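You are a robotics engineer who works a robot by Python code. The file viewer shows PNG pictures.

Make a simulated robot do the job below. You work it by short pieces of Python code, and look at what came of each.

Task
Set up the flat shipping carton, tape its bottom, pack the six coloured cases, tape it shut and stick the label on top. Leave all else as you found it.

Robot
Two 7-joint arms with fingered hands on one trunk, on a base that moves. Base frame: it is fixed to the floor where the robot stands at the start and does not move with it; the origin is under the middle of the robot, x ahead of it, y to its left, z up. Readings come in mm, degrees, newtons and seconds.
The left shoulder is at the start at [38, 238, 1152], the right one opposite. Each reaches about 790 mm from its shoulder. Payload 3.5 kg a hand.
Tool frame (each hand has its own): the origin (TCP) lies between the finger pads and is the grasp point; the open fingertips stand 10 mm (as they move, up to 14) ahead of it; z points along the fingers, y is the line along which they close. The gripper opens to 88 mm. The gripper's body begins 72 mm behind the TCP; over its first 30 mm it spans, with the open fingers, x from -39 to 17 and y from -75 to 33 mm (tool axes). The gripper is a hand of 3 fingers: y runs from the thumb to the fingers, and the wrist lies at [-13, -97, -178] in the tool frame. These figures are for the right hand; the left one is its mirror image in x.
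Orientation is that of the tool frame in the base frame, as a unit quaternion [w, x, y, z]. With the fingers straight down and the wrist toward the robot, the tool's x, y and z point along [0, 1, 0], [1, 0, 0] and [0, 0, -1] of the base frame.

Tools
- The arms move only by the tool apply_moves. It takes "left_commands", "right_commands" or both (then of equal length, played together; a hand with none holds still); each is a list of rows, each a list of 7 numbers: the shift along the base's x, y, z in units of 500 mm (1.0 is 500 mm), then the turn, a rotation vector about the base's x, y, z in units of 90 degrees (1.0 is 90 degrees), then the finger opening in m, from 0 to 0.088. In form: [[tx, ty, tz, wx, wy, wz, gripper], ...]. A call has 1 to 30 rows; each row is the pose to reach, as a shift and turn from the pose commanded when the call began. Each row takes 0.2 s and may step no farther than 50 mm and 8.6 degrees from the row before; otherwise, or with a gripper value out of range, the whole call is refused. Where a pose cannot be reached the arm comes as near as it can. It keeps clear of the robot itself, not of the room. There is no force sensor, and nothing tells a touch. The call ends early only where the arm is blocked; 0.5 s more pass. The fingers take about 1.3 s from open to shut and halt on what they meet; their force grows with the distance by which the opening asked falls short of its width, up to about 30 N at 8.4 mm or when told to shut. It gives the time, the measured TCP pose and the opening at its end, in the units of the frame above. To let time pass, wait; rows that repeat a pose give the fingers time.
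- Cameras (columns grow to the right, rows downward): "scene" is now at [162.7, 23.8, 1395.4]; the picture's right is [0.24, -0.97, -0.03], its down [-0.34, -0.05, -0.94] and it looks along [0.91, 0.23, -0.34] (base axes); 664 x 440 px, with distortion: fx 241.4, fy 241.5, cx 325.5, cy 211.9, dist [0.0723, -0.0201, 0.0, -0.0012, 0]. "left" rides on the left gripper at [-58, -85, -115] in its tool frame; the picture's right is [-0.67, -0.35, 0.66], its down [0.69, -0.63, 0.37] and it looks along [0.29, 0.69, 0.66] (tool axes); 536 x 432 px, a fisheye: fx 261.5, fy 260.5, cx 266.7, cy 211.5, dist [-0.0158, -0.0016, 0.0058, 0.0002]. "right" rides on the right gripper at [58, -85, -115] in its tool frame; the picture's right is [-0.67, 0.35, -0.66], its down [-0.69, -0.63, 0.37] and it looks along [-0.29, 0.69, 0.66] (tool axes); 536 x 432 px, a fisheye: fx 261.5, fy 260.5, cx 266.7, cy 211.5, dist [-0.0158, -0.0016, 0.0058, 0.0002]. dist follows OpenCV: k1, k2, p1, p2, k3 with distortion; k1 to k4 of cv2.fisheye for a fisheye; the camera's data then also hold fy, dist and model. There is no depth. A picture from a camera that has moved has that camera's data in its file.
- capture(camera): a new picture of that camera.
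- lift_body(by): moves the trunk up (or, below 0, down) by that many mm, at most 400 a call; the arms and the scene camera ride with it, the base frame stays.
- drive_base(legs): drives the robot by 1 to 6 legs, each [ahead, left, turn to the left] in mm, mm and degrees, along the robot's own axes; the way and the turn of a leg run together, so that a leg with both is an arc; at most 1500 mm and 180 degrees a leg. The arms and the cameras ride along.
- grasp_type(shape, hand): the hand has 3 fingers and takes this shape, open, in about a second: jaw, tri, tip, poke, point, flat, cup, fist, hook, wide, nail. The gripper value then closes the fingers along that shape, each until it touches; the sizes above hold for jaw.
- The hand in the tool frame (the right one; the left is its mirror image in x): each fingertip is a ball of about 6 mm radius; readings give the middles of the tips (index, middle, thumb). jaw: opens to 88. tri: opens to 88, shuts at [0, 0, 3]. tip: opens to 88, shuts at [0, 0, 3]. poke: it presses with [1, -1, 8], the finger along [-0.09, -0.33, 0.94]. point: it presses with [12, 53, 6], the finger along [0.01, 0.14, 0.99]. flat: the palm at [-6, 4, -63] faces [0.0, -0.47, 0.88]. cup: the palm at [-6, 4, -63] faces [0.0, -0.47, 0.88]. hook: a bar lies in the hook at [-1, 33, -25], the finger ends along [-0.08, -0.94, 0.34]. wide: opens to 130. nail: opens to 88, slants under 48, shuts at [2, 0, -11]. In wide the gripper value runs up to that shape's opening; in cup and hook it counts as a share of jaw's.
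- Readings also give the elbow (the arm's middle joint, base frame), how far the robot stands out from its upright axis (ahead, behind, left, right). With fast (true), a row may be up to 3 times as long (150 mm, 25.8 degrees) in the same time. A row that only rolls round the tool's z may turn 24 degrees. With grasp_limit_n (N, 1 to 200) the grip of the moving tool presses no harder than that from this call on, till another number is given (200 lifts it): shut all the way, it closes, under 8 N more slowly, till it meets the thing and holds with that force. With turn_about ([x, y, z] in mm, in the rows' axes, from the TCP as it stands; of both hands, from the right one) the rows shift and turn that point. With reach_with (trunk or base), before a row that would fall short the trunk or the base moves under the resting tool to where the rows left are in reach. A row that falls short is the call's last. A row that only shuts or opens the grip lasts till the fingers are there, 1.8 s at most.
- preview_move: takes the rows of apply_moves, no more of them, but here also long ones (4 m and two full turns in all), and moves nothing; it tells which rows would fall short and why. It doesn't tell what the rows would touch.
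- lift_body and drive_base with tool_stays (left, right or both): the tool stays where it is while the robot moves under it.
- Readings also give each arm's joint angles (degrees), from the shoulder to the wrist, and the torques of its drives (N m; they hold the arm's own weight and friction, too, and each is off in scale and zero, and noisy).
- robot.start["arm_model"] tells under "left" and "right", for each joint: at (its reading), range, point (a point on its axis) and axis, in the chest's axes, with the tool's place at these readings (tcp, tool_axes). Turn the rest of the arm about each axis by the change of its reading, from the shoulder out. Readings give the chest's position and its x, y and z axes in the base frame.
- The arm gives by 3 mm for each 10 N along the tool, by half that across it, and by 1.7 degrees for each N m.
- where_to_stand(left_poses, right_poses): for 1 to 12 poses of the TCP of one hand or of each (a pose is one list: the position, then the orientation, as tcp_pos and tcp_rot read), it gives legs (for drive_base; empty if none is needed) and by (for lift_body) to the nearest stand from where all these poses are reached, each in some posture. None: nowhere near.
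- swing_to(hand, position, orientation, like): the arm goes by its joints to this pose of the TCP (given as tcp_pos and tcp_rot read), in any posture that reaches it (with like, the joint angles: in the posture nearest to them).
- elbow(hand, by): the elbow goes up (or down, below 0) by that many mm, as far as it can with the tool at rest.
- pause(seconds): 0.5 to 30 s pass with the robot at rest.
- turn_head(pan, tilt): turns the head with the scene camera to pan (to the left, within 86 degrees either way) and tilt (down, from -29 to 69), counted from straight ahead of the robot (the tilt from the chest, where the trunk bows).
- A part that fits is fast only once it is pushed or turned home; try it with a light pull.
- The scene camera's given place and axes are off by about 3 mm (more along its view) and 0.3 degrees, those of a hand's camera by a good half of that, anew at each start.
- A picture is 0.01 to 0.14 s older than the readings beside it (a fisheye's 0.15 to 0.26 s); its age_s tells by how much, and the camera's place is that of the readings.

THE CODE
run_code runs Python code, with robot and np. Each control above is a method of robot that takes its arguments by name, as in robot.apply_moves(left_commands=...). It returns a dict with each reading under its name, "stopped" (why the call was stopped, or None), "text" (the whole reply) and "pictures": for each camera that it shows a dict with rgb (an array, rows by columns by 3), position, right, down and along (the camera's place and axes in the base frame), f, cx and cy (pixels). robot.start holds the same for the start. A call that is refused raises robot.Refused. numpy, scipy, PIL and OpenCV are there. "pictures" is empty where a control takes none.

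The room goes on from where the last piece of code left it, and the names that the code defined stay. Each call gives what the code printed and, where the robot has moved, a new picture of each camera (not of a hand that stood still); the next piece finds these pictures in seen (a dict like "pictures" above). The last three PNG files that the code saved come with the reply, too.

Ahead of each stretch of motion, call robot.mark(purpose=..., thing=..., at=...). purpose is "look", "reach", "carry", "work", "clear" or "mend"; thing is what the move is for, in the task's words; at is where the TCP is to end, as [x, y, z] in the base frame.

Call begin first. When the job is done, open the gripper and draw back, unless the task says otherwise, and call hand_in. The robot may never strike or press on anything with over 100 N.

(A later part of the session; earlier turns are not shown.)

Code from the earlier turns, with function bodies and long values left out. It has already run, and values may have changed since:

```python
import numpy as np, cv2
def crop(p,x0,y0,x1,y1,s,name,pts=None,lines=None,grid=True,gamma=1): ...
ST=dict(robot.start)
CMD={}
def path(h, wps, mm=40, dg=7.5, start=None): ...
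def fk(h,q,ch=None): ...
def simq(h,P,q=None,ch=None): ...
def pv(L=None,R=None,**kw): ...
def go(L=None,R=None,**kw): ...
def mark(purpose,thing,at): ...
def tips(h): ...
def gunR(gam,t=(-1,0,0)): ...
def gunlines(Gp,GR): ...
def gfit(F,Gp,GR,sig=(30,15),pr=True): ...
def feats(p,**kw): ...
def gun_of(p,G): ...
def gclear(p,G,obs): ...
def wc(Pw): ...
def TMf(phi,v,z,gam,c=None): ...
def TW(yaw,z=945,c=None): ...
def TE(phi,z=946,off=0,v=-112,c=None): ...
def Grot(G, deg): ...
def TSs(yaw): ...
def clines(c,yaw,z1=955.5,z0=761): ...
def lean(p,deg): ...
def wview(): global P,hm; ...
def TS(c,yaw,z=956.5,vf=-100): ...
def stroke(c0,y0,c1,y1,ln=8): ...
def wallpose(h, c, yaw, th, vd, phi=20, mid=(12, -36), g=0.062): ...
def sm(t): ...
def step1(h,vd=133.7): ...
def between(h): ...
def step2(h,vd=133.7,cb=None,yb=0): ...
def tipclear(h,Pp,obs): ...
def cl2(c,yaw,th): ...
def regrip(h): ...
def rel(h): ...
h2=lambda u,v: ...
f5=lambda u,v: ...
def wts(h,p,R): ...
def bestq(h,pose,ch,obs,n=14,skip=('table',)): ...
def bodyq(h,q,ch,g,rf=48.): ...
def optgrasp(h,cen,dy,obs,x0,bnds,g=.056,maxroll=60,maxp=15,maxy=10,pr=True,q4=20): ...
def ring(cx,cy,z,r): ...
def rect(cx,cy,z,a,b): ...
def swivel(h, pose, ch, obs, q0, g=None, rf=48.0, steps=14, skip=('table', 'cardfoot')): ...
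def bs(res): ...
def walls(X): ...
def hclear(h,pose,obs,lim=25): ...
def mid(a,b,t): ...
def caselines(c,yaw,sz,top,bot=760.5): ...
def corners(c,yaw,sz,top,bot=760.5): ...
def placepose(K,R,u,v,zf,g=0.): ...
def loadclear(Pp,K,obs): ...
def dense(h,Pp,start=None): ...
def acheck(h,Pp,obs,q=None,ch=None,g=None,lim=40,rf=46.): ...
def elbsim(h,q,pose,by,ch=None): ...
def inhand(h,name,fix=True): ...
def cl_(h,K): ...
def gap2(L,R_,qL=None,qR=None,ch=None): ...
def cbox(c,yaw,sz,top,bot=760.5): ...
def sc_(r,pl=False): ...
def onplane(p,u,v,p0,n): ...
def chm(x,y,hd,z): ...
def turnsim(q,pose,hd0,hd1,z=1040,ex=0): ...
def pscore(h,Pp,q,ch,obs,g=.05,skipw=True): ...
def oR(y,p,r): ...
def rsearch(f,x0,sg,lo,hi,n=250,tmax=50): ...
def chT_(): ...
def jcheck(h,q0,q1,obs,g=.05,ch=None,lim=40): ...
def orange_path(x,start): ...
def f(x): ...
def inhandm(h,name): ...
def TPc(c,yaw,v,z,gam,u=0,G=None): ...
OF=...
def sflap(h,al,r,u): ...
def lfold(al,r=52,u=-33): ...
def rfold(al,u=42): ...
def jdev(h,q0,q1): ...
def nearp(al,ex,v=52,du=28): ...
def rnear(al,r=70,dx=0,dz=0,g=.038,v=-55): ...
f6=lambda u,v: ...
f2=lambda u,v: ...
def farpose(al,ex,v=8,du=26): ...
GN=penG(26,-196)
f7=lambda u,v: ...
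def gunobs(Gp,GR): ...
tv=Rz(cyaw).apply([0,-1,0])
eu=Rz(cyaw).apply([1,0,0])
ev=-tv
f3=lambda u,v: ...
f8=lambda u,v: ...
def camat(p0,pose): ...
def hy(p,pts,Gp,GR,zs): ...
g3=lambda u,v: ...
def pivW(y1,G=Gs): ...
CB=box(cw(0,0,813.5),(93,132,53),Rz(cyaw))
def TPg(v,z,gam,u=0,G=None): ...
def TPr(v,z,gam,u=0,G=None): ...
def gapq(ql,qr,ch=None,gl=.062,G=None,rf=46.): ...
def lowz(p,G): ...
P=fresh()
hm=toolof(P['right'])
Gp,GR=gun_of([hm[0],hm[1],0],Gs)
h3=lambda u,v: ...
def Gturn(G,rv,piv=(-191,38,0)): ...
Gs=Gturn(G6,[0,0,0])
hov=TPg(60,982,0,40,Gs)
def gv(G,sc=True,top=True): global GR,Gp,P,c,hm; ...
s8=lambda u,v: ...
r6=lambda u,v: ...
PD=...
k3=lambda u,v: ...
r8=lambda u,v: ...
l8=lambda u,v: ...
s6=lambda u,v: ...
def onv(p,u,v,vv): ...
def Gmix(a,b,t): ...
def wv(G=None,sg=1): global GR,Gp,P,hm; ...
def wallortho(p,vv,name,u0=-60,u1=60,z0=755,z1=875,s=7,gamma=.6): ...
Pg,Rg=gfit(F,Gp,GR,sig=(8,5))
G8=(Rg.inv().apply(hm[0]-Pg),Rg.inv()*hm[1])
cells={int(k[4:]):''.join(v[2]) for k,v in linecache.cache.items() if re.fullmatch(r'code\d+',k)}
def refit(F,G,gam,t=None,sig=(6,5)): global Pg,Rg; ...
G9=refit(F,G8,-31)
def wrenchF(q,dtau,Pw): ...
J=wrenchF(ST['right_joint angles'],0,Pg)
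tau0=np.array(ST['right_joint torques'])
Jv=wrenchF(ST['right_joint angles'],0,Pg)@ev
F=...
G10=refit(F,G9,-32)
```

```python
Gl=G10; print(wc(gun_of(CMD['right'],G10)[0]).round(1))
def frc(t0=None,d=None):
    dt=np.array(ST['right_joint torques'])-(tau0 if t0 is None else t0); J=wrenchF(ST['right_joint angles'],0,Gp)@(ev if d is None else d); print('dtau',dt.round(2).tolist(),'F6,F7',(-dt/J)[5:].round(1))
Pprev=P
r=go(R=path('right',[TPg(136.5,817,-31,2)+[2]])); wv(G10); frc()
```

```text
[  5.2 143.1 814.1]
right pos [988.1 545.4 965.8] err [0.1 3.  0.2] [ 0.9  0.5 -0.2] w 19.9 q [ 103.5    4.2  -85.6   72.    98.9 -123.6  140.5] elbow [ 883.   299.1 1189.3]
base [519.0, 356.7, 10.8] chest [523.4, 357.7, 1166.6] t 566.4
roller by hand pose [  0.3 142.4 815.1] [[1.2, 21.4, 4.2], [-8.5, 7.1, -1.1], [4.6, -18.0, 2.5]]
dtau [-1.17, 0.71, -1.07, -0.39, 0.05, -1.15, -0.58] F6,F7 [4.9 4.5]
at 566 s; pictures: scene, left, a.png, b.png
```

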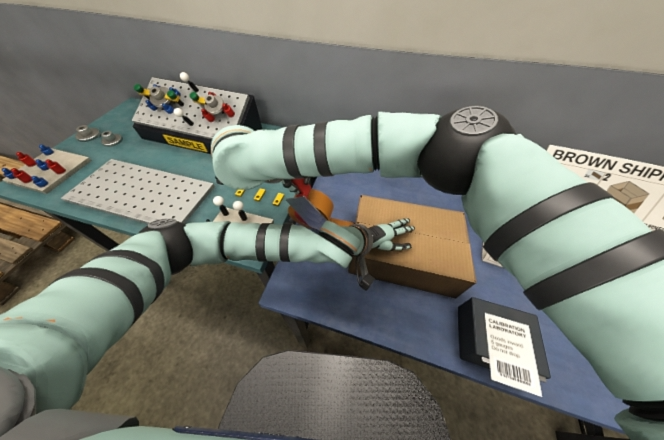

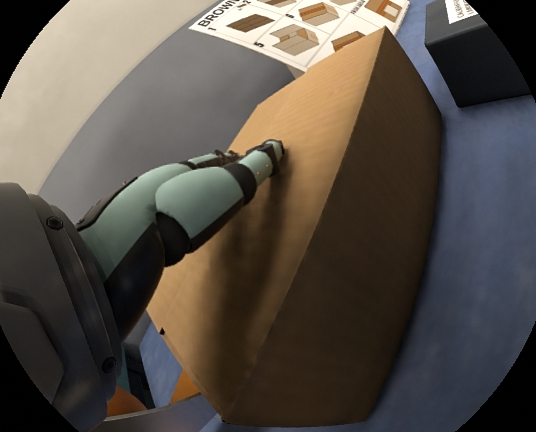

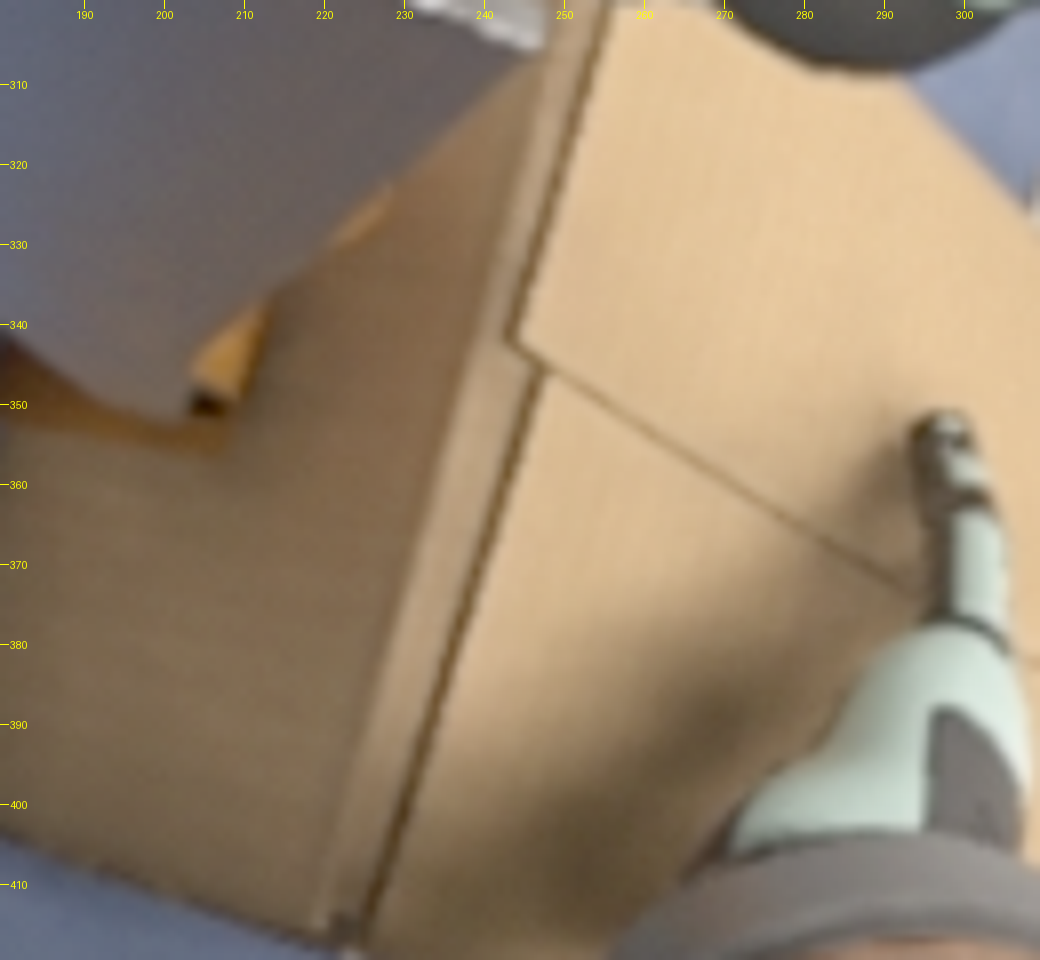

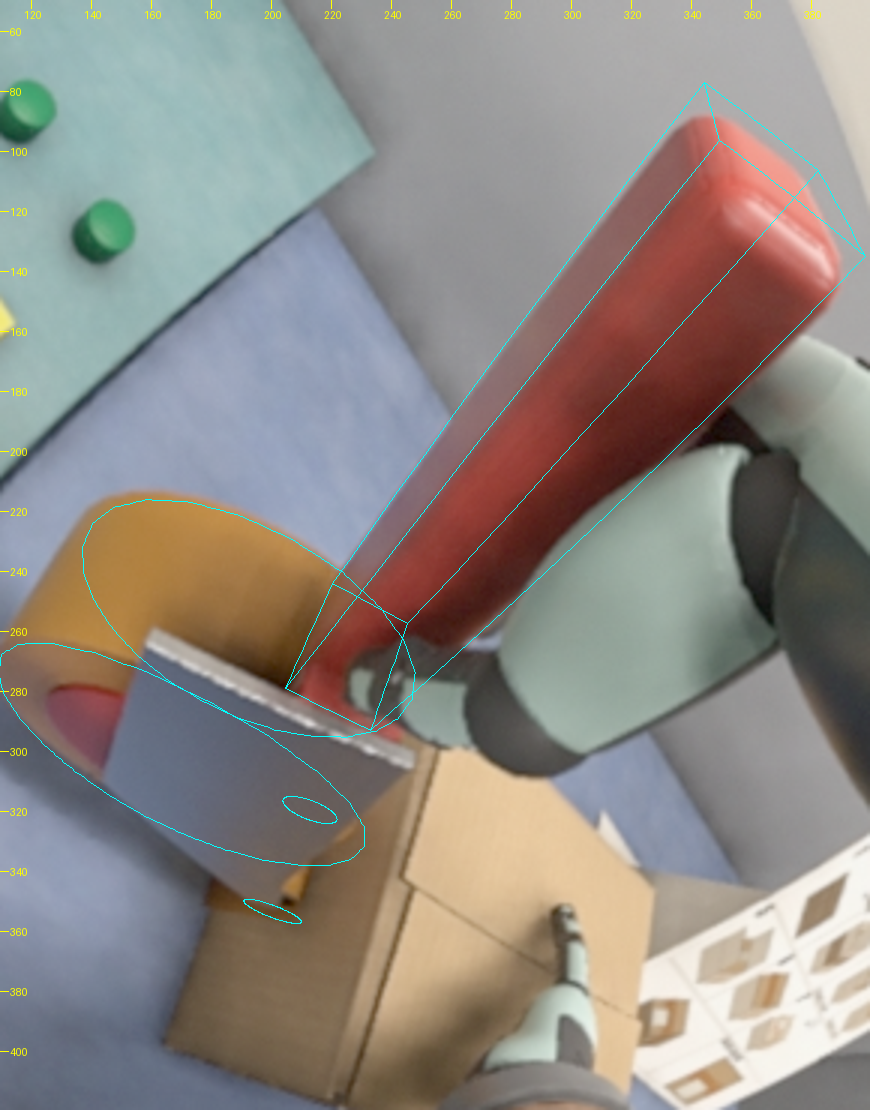

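```python
F=feats(P['right'],handle=[k3(668,138),k3(565,280),k3(435,452),k3(300,678),k3(836,295),k3(775,360),k3(700,440),k3(708,116),k3(790,160),k3(470,630)],roll=[k3(150,490),k3(95,507),k3(30,585),k3(280,533)],rim_m=[k3(20,725),k3(93,790),k3(40,640)],roller=[(214,337.5),(212,343),(209.7,349)])
G11=refit(F,G10,-31)
tw=hm[0]+hm[1].apply(ST['right_fingertips'])
crop(P['scene'],278,168,322,204,22,'/tmp/a.png',gamma=.5,pts=tw)
crop(Pprev['scene'],278,168,322,204,22,'/tmp/c.png',gamma=.5)
print(robot.preview_move(right_commands=[[0,0,0,0,0,0,.0]])['text'],tips('right').round(1))
```

```text
roller [991.  425.7 813.5] euler zyx [-89.3  61.2 -91.6]
[('rhandle', 1.2), ('rhandle', 0.1), ('rhandle', -0.6), ('rhandle', -0.8), ('rhandle', -0.1), ('rhandle', 0.3), ('rhandle', 1.1), ('rhandle', -1.0), ('rhandle', -2.0), ('rhandle', -0.8), ('rroll', 1.0), ('rroll', 0.6), ('rroll', 1.9), ('rroll', -0.3), ('rrim-', -0.0), ('rrim-', 0.9), ('rrim-', -0.0), ('rroller', 0.7), ('rroller', 0.5), ('rroller', 0.2)]
[-191.4   31.7   -2.1] [  7.7  -3.7 -11.9]
roller in carton [  0.2 146.1 813.5] rot vs ideal (gun axes) [-1.1  0.2  2.2]
tips in gun [[-189.3, 31.2, 19.6], [-190.9, 22.4, 3.9], [-188.8, 39.0, -19.2]]
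every row is in reach
right fingertips at the last pose, as now bent (base frame): [[1009.0, 542.0, 964.0], [994.0, 534.0, 970.0], [970.0, 547.0, 961.0]] [[1009.8  544.6  963.9]
 [ 994.4  537.2  969.8]
 [ 970.8  550.   960.2]]
at 566 s; pictures: scene, b.png, a.png, c.png
```

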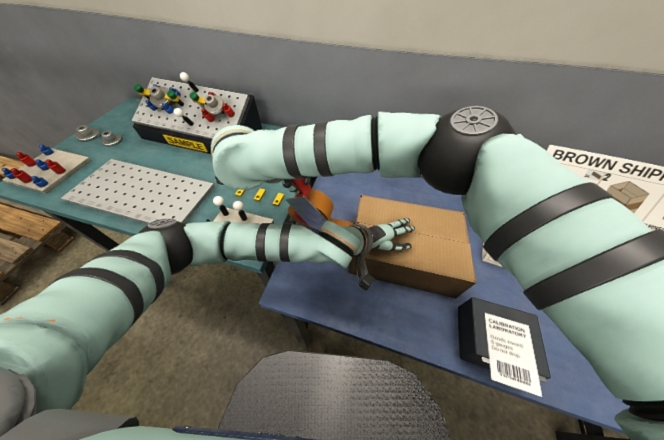

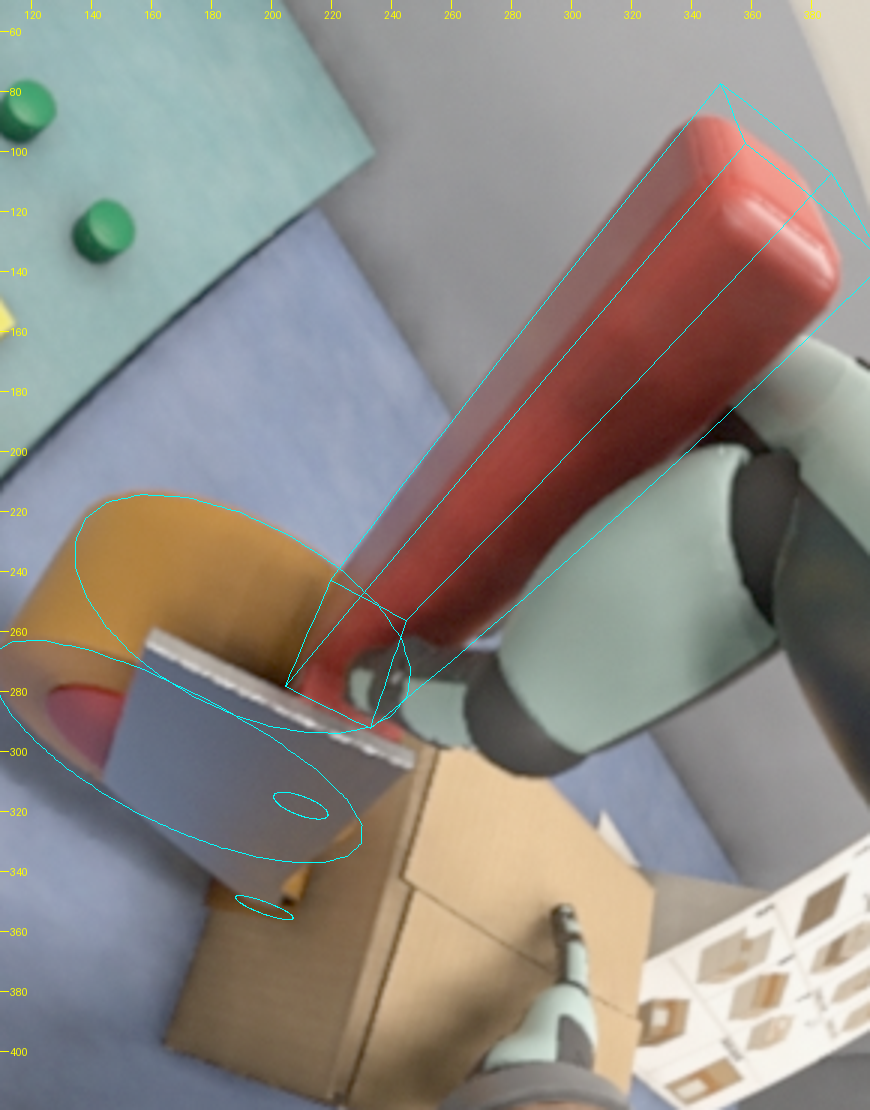

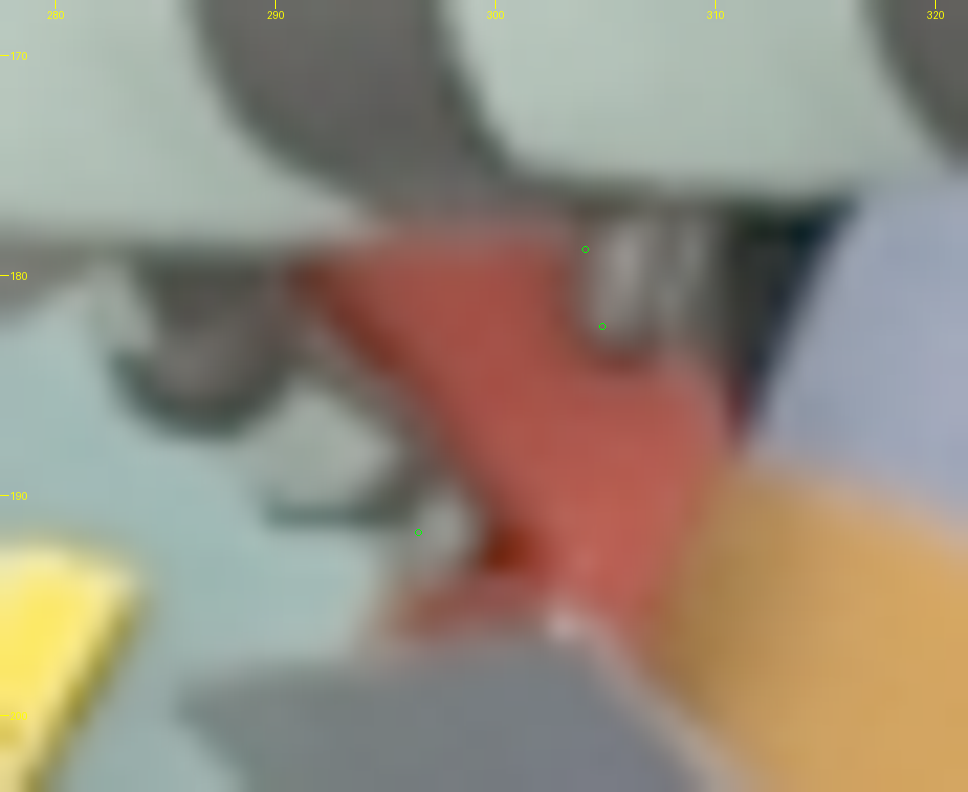

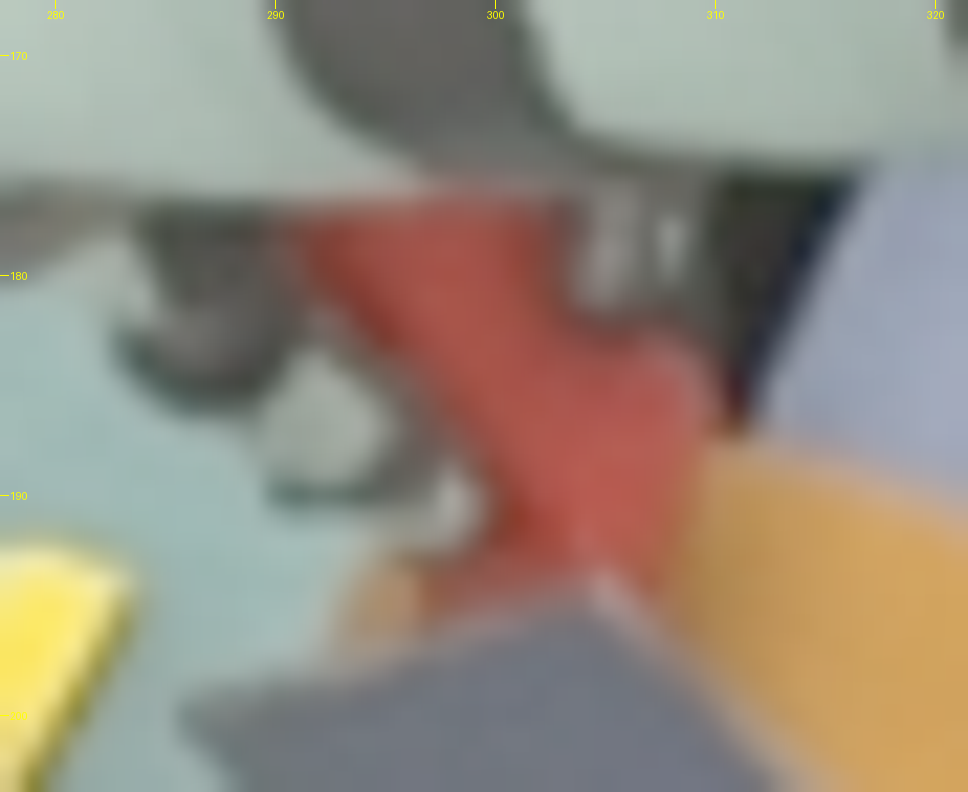

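```python
wallortho(P['right'],130.5,'/tmp/c.png'); wallortho(Pprev['right'],130.5,'/tmp/a.png')
for k in (174,176,215,216,217,229): print(k,cells[k][:260])
```

```text
174 Pp=path('right',[TP(129,903,0)+[3],TP(129,938,0)+[7]],mm=30,dg=4)
r=go(R=Pp); show(['left'])
print(ST['right_fingertips'])
gview()

176 F=feats(P['right'],handle=[(282.5,119),(269,160),(247.5,225),(235.5,268),(362.3,123),(347,157),(325,197),(305,102.3),(325,95.5),(345,103.5)],roll=[(206,231.5),(184,244.5),(164,261.5),(230,240),(279.5,310),(266,330),(251,349)],rim_m=[(155.3,272),(161,290),(175,
215 def wview():
    global P,hm
    P=fresh(); hm=toolof(P['right'])
    crop(P['right'],200,300,330,420,8,'/tmp/a.png',gamma=.6)
    c=proj(P['scene'],[cw(0,135,930)])[0].astype(int); crop(P['scene'],c[0]-35,c[1]-35,c[0]+35,c[1]+35,12,'/tmp/b.png',gamma=.6)
r=go
216 r=go(R=path('right',[TP(140,903,-33)+[6],TP(140,915,-33)+[4]])); print(ST['right_fingertips']); wview()

217 r=go(R=path('right',[TP(139,930,-33)+[5],TP(138.5,945,-31)+[5]])); print(ST['right_fingertips']); wview()

229 r=go(R=path('right',[TP(150,902,-32,-3)+[8],TP(139,901,-32,-3)+[5],TP(138.5,928,-32,-3)+[5],TP(138,943,-31,-3)+[5]])); print(ST['right_fingertips']); wview()
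at 566 s; pictures: c.png, a.png
```

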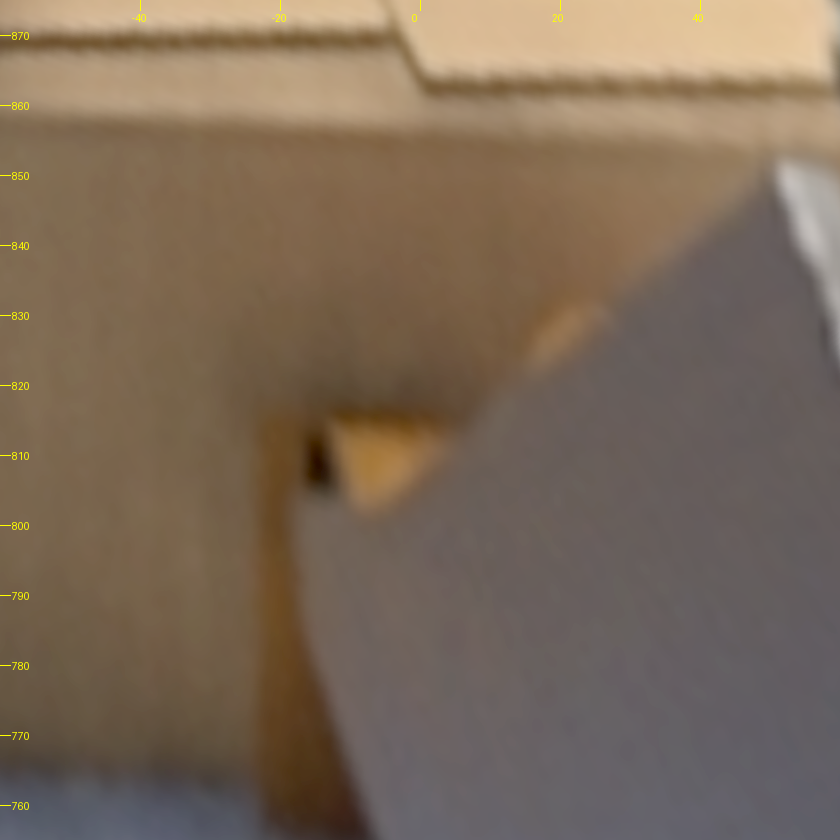

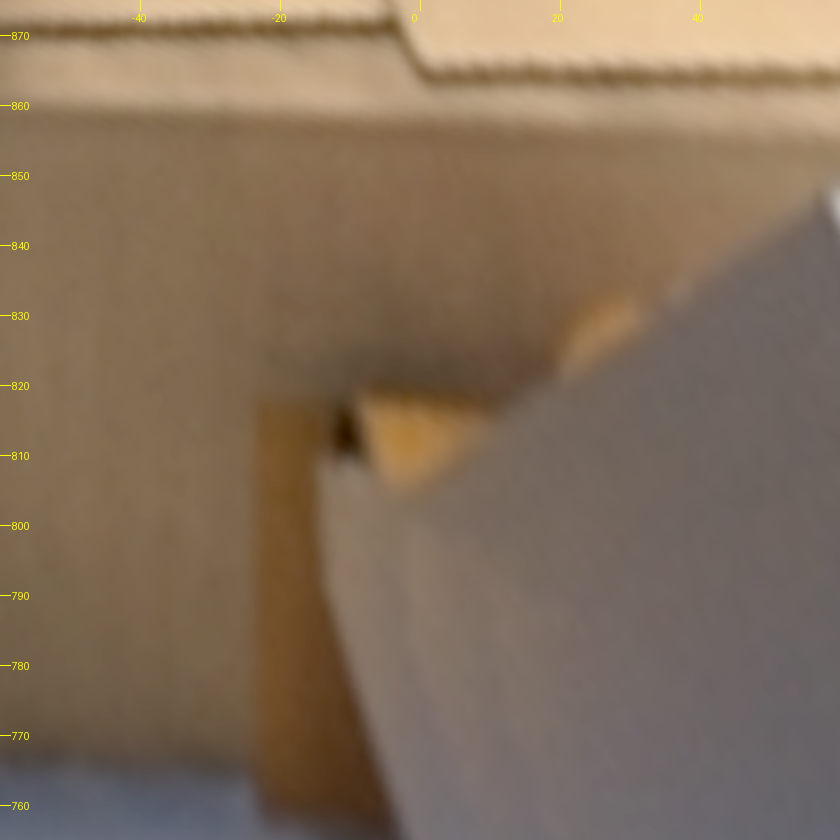

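```python
Pprev=P
r=go(R=path('right',[TPg(136.5,833,-31,2)+[5.5]])); wv(G11); frc(); wallortho(P['right'],130.5,'/tmp/a.png')
```

```text
right pos [988.  543.9 983.5] err [-0.   1.5  1.9] [0.3 0.8 0. ] w 19.3 q [ 105.3    4.9  -84.7   72.   101.6 -125.2  139.8] elbow [ 879.   297.3 1198.6]
base [519.0, 356.7, 10.8] chest [523.5, 357.4, 1166.6] t 567.5
roller by hand pose [ -0.3 142.6 830.4] [[2.5, 22.0, 3.9], [-8.5, 7.1, -1.1], [4.2, -17.1, 1.5]]
dtau [0.0, 1.05, -0.45, -0.56, 0.09, -1.26, -0.7] F6,F7 [5.3 5.3]
at 567 s; pictures: scene, right, left, b.png, a.png
```

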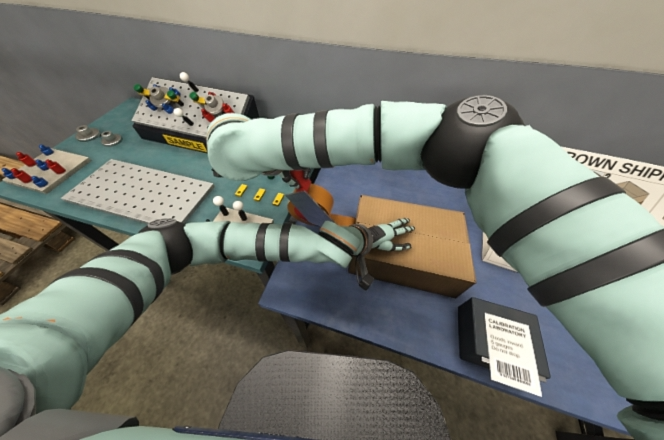

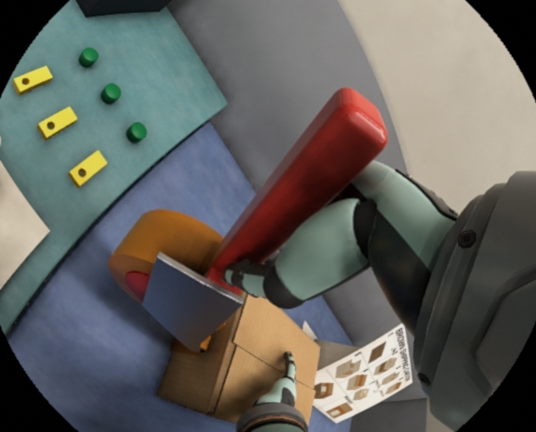

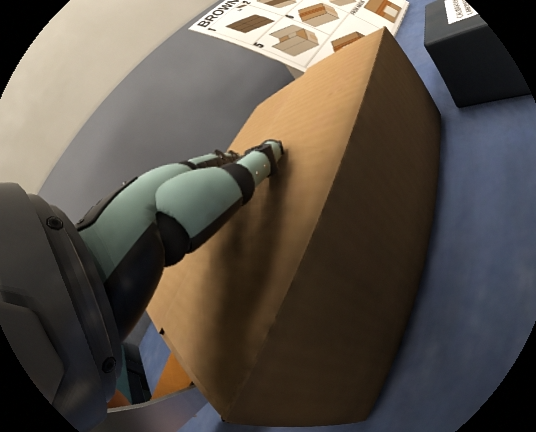

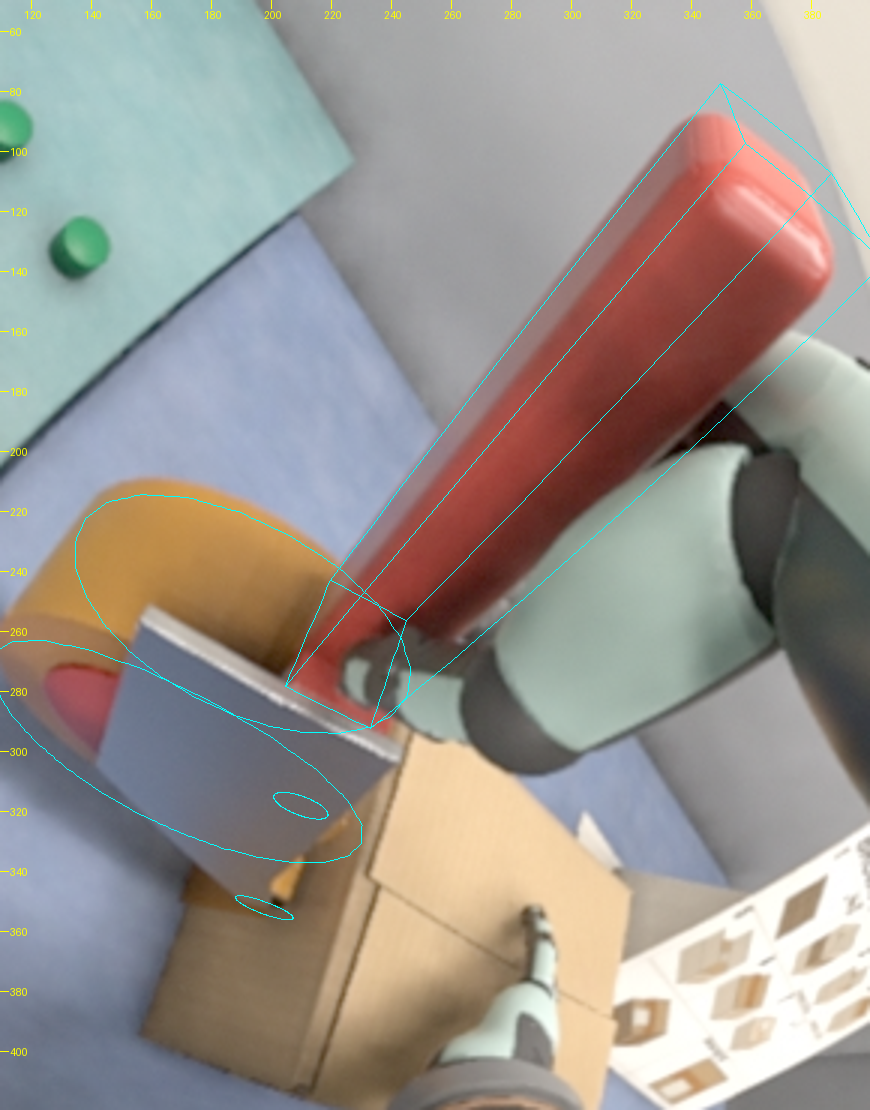

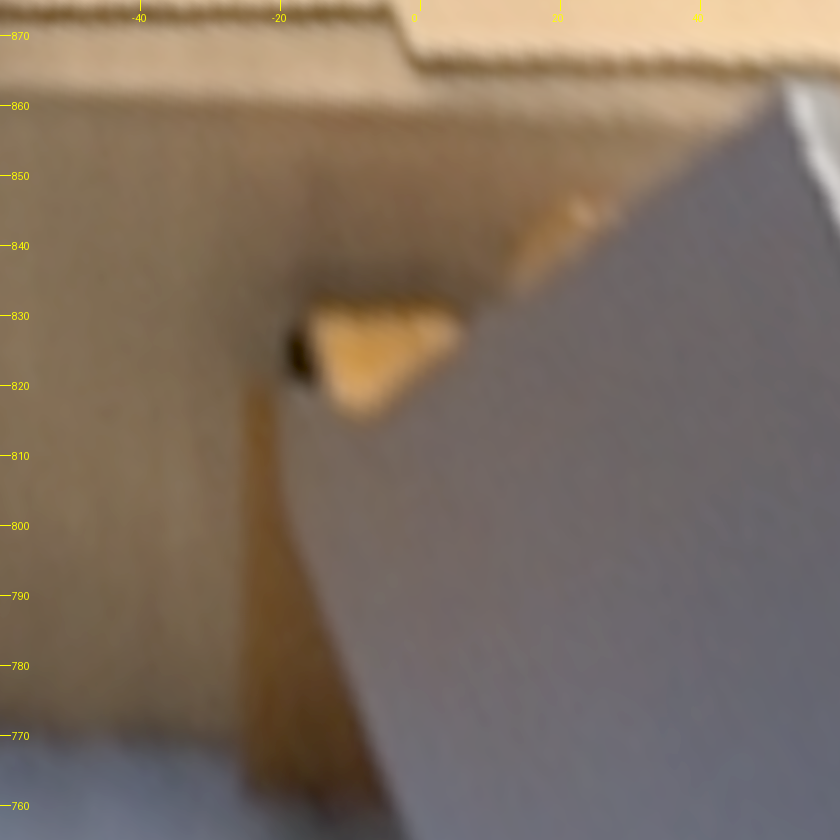

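```python
F=feats(P['right'],handle=[k3(668,135),k3(560,278),k3(425,450),k3(290,672),k3(828,290),k3(770,352),k3(690,435),k3(712,113),k3(790,158),k3(460,625)],roll=[k3(160,477),k3(100,495),k3(30,580),k3(280,523)],rim_m=[k3(18,700),k3(88,770),k3(40,618)],roller=[(211.5,337.5),(209,344),(206.3,350)])
G12=refit(F,G11,-31)
print('cmd roller',wc(gun_of(CMD['right'],G12)[0]).round(1))
Gl=G12
for gam in(-34,-37,-40):
    Pr=path('right',[TPg(138,828,gam,1)],dg=2); print(gam,gapq(np.array(ST['left_joint angles']),simq('right',Pr)[0][-1]),simq('right',Pr)[0][-1].round(),pv(R=Pr)[:150])
crop(P['left'],90,320,250,432,6,'/tmp/c.png',gamma=.6,lines=gunlines(Pg,Rg))
```

```text
roller [993.8 423.8 828.3] euler zyx [-87.7  60.8 -87.8]
[('rhandle', 0.9), ('rhandle', 0.0), ('rhandle', -0.1), ('rhandle', -0.3), ('rhandle', -0.2), ('rhandle', 0.3), ('rhandle', 1.0), ('rhandle', -1.4), ('rhandle', -0.9), ('rhandle', -0.6), ('rroll', 1.2), ('rroll', 0.5), ('rroll', 0.8), ('rroll', -0.2), ('rrim-', -0.1), ('rrim-', 1.0), ('rrim-', 0.5), ('rroller', 0.5), ('rroller', 0.6), ('rroller', 0.3)]
[-192.4   30.    -2.5] [  5.   -2.7 -12.1]
roller in carton [  2.9 144.2 828.3] rot vs ideal (gun axes) [ 1.3 -0.5  1.8]
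tips in gun [[-190.5, 31.6, 19.8], [-191.8, 20.9, 3.9], [-191.0, 35.8, -19.1]]
cmd roller [  5.1 141.7 829.2]
-34 ((56, 'fore', 'cam'), (58, 'ring', [-100.0, 0.0, -25.0])) [ 104.    0.  -85.   64.  101. -126.  134.] every row is in reach
right fingertips at the last pose, as now bent (base frame): [[1009.0, 550.0, 969.0], [993.0, 542.0, 976.0], [970.0, 554.0, 966.
-37 ((53, 'fore', 'cam'), (61, 'thumb', [0.0, 0.0, -16.0])) [ 104.   -4.  -86.   57.  100. -126.  130.] every row is in reach
right fingertips at the last pose, as now bent (base frame): [[1008.0, 558.0, 961.0], [993.0, 550.0, 969.0], [969.0, 561.0, 959.
-40 ((49, 'fore', 'wrist'), (61, 'thumb', [0.0, 0.0, -16.0])) [ 104.   -9.  -86.   49.   99. -126.  126.] every row is in reach
right fingertips at the last pose, as now bent (base frame): [[1008.0, 564.0, 954.0], [992.0, 557.0, 962.0], [969.0, 567.0, 951.
at 567 s; pictures: scene, b.png, c.png
```

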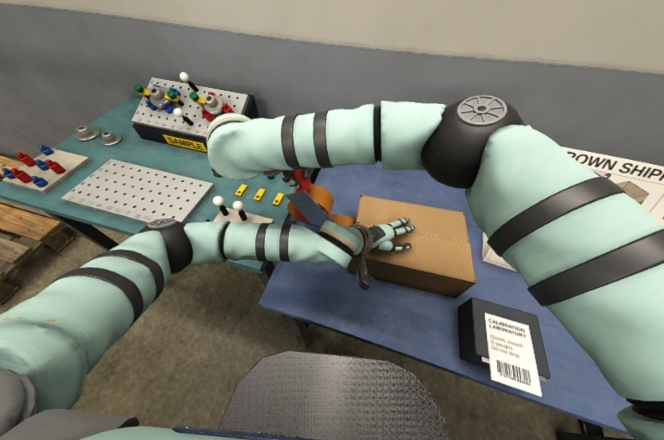

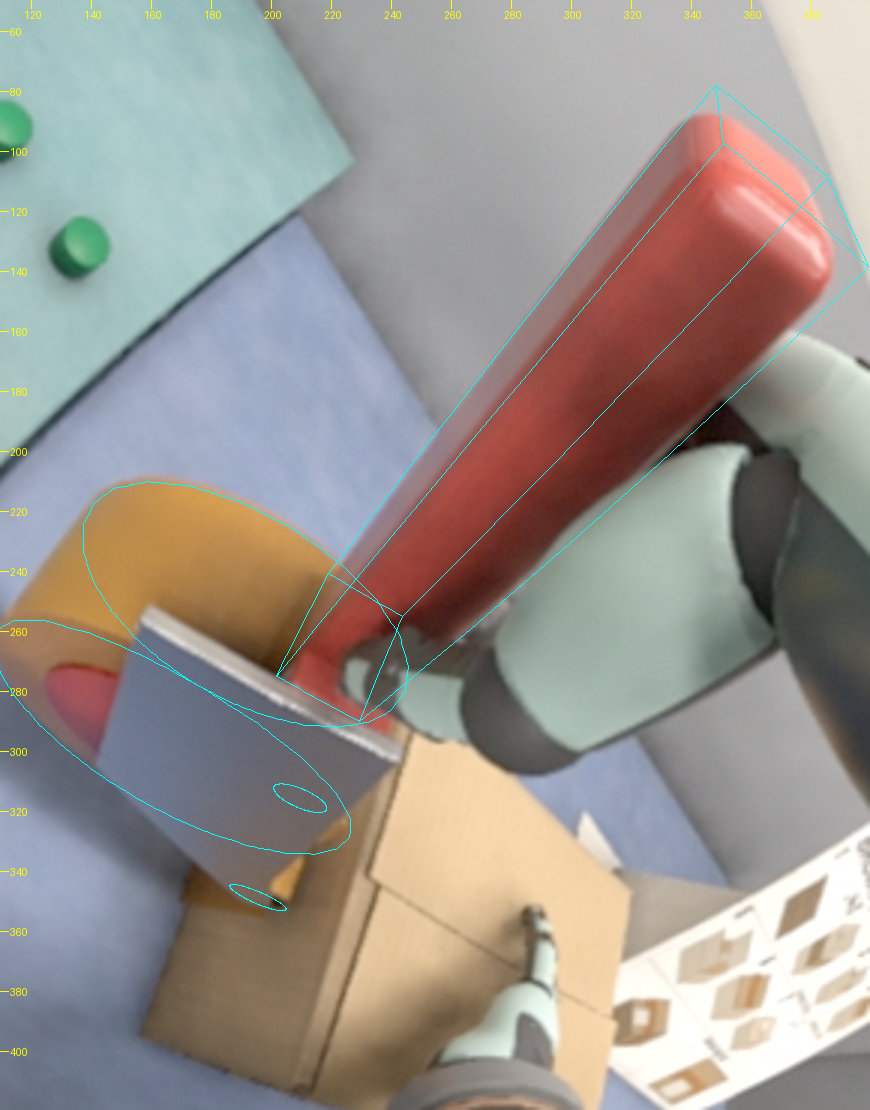

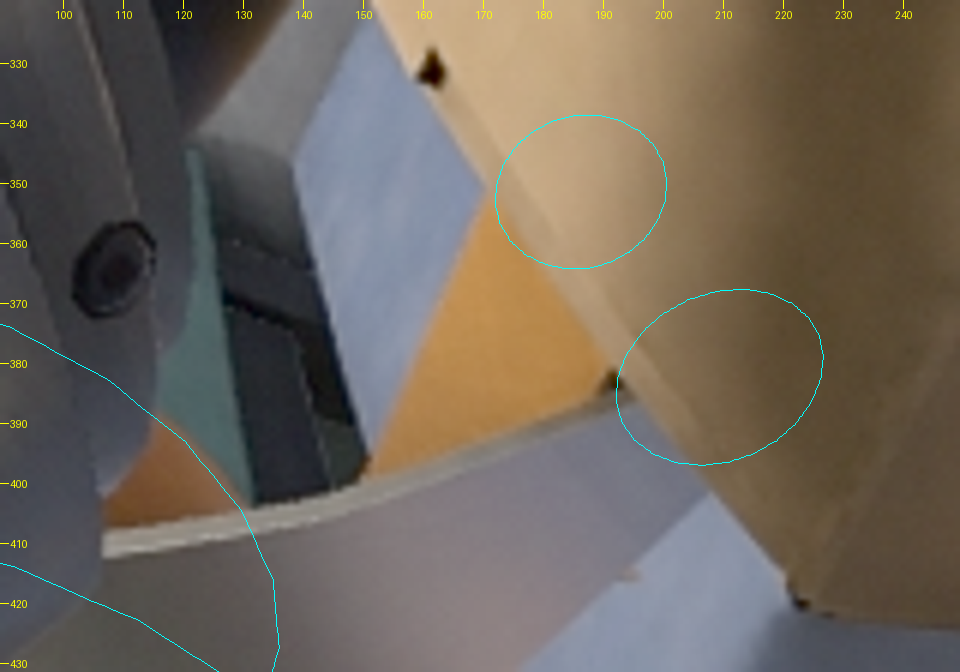

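```python
Pr=path('right',[TPg(152,829,-29,3)+[4],TPg(185,860,-27,2)+[18],PD[8]+[28]]+[PD[6],PD[3],hov],mm=34,dg=5.5)
Q=acheck('right',Pr,{**OF,'carton':CB},lim=80); ql1=np.array(ST['left_joint angles'])
print([gapq(ql1,q,G=G12)[1][0] for q in Q],[gapq(ql1,q,G=Gs)[1][0] for q in Q],[gclear(p,Gs,{'c':CB})['c'] for p in Pr],[gclear(p,G12,{'c':CB})['c'] for p in Pr])
mark('mend','tape gun',[713,-83,790])
r=go(R=Pr); print(ST['right_fingertips']); gv(Gs)
for k in range(232,240): print('#--',k,cells[k][:1300])
```

```text
right n 17 err 0.002 margin 23 qend [ 89.  59. -49. 117.  92. -98. 128.] elb [ 897.   12. 1220.] {}
[59, 61, 63, 69, 72, 74, 85, 96, 88, 81, 76, 74, 75, 74, 75, 79, 80] [21, 22, 24, 22, 23, 23, 33, 45, 40, 37, 38, 42, 49, 51, 51, 53, 58] [-10, -10, -10, 0, 8, 19, 32, 50, 52, 58, 68, 81, 95, 96, 97, 98, 101] [-1, 2, 5, 16, 27, 39, 60, 83, 77, 75, 77, 84, 94, 91, 91, 94, 100]
right pos [1032.8  378.8 1175.2] err [ 0.9  0.7 -0.5] [-0.9  0.4  0.3] w 19.6 q [ 87.6  58.1 -47.3 117.4  92.6 -99.9 127.6] elbow [ 898.6   14.3 1220.4]
base [519.0, 356.7, 10.7] chest [522.7, 355.1, 1171.2] t 571.5
[[4.3, 22.6, 4.7], [-9.2, 7.0, -1.6], [1.4, -18.8, 2.4]]
roller by hand pose [1030.6  337.5  984.2] [ 37.8  57.  984.2]
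#-- 232 hm=toolof(P['right'])
F=feats(P['right'],handle=[(238.5,135),(246,180),(256,228),(260,250),(340.5,122),(338,155),(335,195),(268,110),(303,97.5),(325,105)],roll=[(223.5,263),(240,250),(337.3,308),(322,327),(300,348)],roller=[(335.5,348),(320,361),(305,375)])
F+=feats(P['scene'],rim_m=[(298.3,158),(302,168),(312,175.5),(324,178.5),(304,148),(349,156)],rim=[(318,123.5),(307,129),(343,129),(350,136),(352.3,143)],roller=[(364.3,175),(364,186),(361,170)],at_roller_m=[(358.5,189.5)],handle=[(310,63),(316,90),(326,50),(330,70),(338.5,122),(325,125),(320,47.5)])
F+=feats(P['left'],at_roller_m=[(97,161)],roller=[(108.3,160),(96,146.5)],rim=[(20,128),(32,136)])
Gp,GR=gun_of([hm[0],hm[1],0],Grot(G4,-10))
Pg,Rg=gfit(F,Gp+[0,-15,0],GR)
G5=(Rg.inv().apply(hm[0]-Pg),Rg.inv()*hm[1]); print(G5[0],np.degrees((G5[1]*G4[1].inv()).as_rotvec()))
print('tips in gun',Rg.inv().apply(hm[0]+hm[1].apply(ST['right_fingertips'])-Pg).round(1)); print('gun axes in tool',G5[1].inv().apply(np.eye(3)).round(2))
crop(P['right'],200,80,400,390,3,'/tmp/b.png',gamma=.6,lines=gunlines(Pg,Rg))
crop(P['scene'],280,20,420,205,5,'/tmp/a.png',gamma=.7,lines=gunlines(Pg,Rg))

#-- 233 G1=G5
obL=dict(ob4); obL['carton']=box(cw(0,0,858),(94,133,99),Rz(cyaw)); obL['lhand']=box(cw(-90,40,985),(70,75,30),Rz(cyaw))
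for yw0,yw1 in((-18,-25),(-10,-15),(-25,-35)):
    Wd=[gunp((880,-180,760.5),yw0+(yw1-yw0)*min(1,pit/50),pit,0,G5) for pit in(0,10,20,32,44,56,66)]
    q,e=ik('right',Wd[0][0],Wd[0][1],np.array([-28,27,-4,62,-25,120,-21.])); Q,E=simn('right',path('right',Wd[1:],start=Wd[0]),q)
    print(yw0,q.round(),round(e,3),E.max().round(3)); print(Q[1::3].round(),Q[-1].round(),(Wd[-1][0]+Wd[-1][1].apply(WR)).round())

#-- 234 cands={}
for yw1,rl in((-45,0),(-55,0),(-50,10),(-60,10)):
    Wd=[gunp((880,-180,760.5),-20+(yw1+20)*min(1,pit/50),pit,rl*min(1,pit/50),G5) for pit in(0,10,20,32,42,52)]
    q,e=ik('right',Wd[0][0],Wd[0][1],np.array([-28,27,-4,62,-25,120,-21.])); Q,E=simn('right',path('right',Wd[1:],start=Wd[0]),q)
    print(yw1,rl,E.max().round(3),np.abs(np.diff(Q,axis=0)).max().round()); print(Q[1::3].round(),Q[-1].round(),(Wd[-1][0]+Wd[-1][1].apply(WR)).round(),gclear(Wd[-1],G5,obL)); cands[yw1,rl]=(Wd,Q[-1])

#-- 235 Wd,qtd=cands[-55,0]
qn=np.array(ST['right_joint angles'])
QQ2,c=optpath(qtd,qn,7,G5,lift=150); print(c)
for q in QQ2:
    p=posq(q); a,b=gun_of(p,G5); print(q.round(),a.round(),'x',b.apply([1,0,0]).round(2)*100,'y',b.apply([0,1,0]).round(2)*100,gclear(p,G5,obL))
mid2=[posq(q) for q in QQ2[1:-1]][::-1]
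Pc_=path('right',mid2+[upz(Wd[-1],25)],mm=38,dg=6); Pd_=path('right',Wd[::-1],start=Pc_[-1],mm=30,dg=6)
print(len(Pc_),len(Pd_),pv(R=Pc_+Pd_))

#-- 236 mid2=[upz(p,d) for p,d in zip(mid2,[5,12,18,22,18,12,8])]
print([gclear(p,G5,obL) for p in mid2[3:]])
r=go(R=path('right',mid2[:4],mm=35,dg=6)); print(ST['right_fingertips'])
P=fresh(); hm=toolof(P['right']); Gp,GR=gun_of([hm[0],hm[1],0],G5)
crop(P['right'],200,80,400,390,3,'/tmp/b.png',gamma=.6,lines=gunlines(Gp,GR))

#-- 237 Pc_=path('right',mid2[4:]+[upz(Wd[-1],25)],mm=35,dg=6); Pd_=path('right',[upz(Wd[-1],5)+[10]]+[upz(w,2) for w in Wd[::-1][1:-1]],start=Pc_[-1],mm=30,dg=6)
Pl=path('left',[upz(CMD['left'],14)+[8],sh(CMD['left'],[-25,70,50])+[20]]); Pl+=[Pl[-1]]*(len(Pc_+Pd_)-len(Pl))
r=go(L=Pl,R=Pc_+Pd_); print(ST['right_fingertips'])
P=fresh(); hm=toolof(P['right']); Gp,GR=gun_of([hm[0],hm[1],0],G5)
crop(P['right'],200,80,400,390,3,'/tmp/b.png',gamma=.6,lines=gunlines(Gp,GR))
crop(P['scene'],480,280,664,440,6,'/tmp/a.png',gamma=.7,lines=gunlines(Gp,GR))

#-- 238 F=feats(P['right'],handle=[(243.5,140),(252,185),(264,235),(345,128),(343,160),(339,198),(275,113),(305,100),(330,109)],roll=[(345,312),(330,328),(306,351)],roller=[(346.5,352),(330,364),(315,375)])
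F+=feats(P['scene'],at_roller=[(578,342.7)],at_roll=[(549.5,365)],rim=[(517.3,348),(528,335.5),(550,345),(574,368),(582.5,385),(568,396.5),(545,386),(527,367)],rim_m=[(504.3,356),(512,376),(528,392),(548,403)],handle=[(570,412),(572,428)])
Pg,Rg=gfit(F,Gp,GR)
G6=(Rg.inv().apply(hm[0]-Pg),Rg.inv()*hm[1]); print(G6[0],np.degrees((G6[1]*G5[1].inv()).as_rotvec()))
print('tips in gun',Rg.inv().apply(hm[0]+hm[1].apply(ST['right_fingertips'])-Pg).round(1))
e=Rg.as_euler('ZYX',degrees=True); pf=hand_of([Pg[0]+4,Pg[1]+4,790],Rz(-22),G6,0.)
print(pf[0],(Rz(-22).apply([-115,48,0])+[Pg[0]+4,Pg[1]+4,790]).round(),T('right',np.array([[0,-78,-13.],[0,-44,-40],[0,-57,-60],[58,-85,-115],[0,-7,0]]),pf).round())

#-- 239 r=go(R=path('right',[interp(CMD['right'],pf,.6)+[10],upz(pf,-.5)+[6]],dg=4),quiet=True)
po=[CMD['right'][0],CMD['right'][1],.125]
mark('clear','tape gun',po[0]+Rz(-22).apply([-30,-95,0]))
r=go(R=[po]); print(ST['right_fingertips'])
P=fresh(); hm=toolof(P['right']); Gp,GR=np.array([Pg[0]+4,Pg[1]+4,790]),Rz(-22)
crop(P['scene'],480,280,664,440,5,'/tmp/a.png',gamma=.7,lines=gunlines(Gp,GR))
print(GR.inv().apply(tips('right')-Gp).round())
at 572 s; pictures: scene, right, a.png, b.png
```

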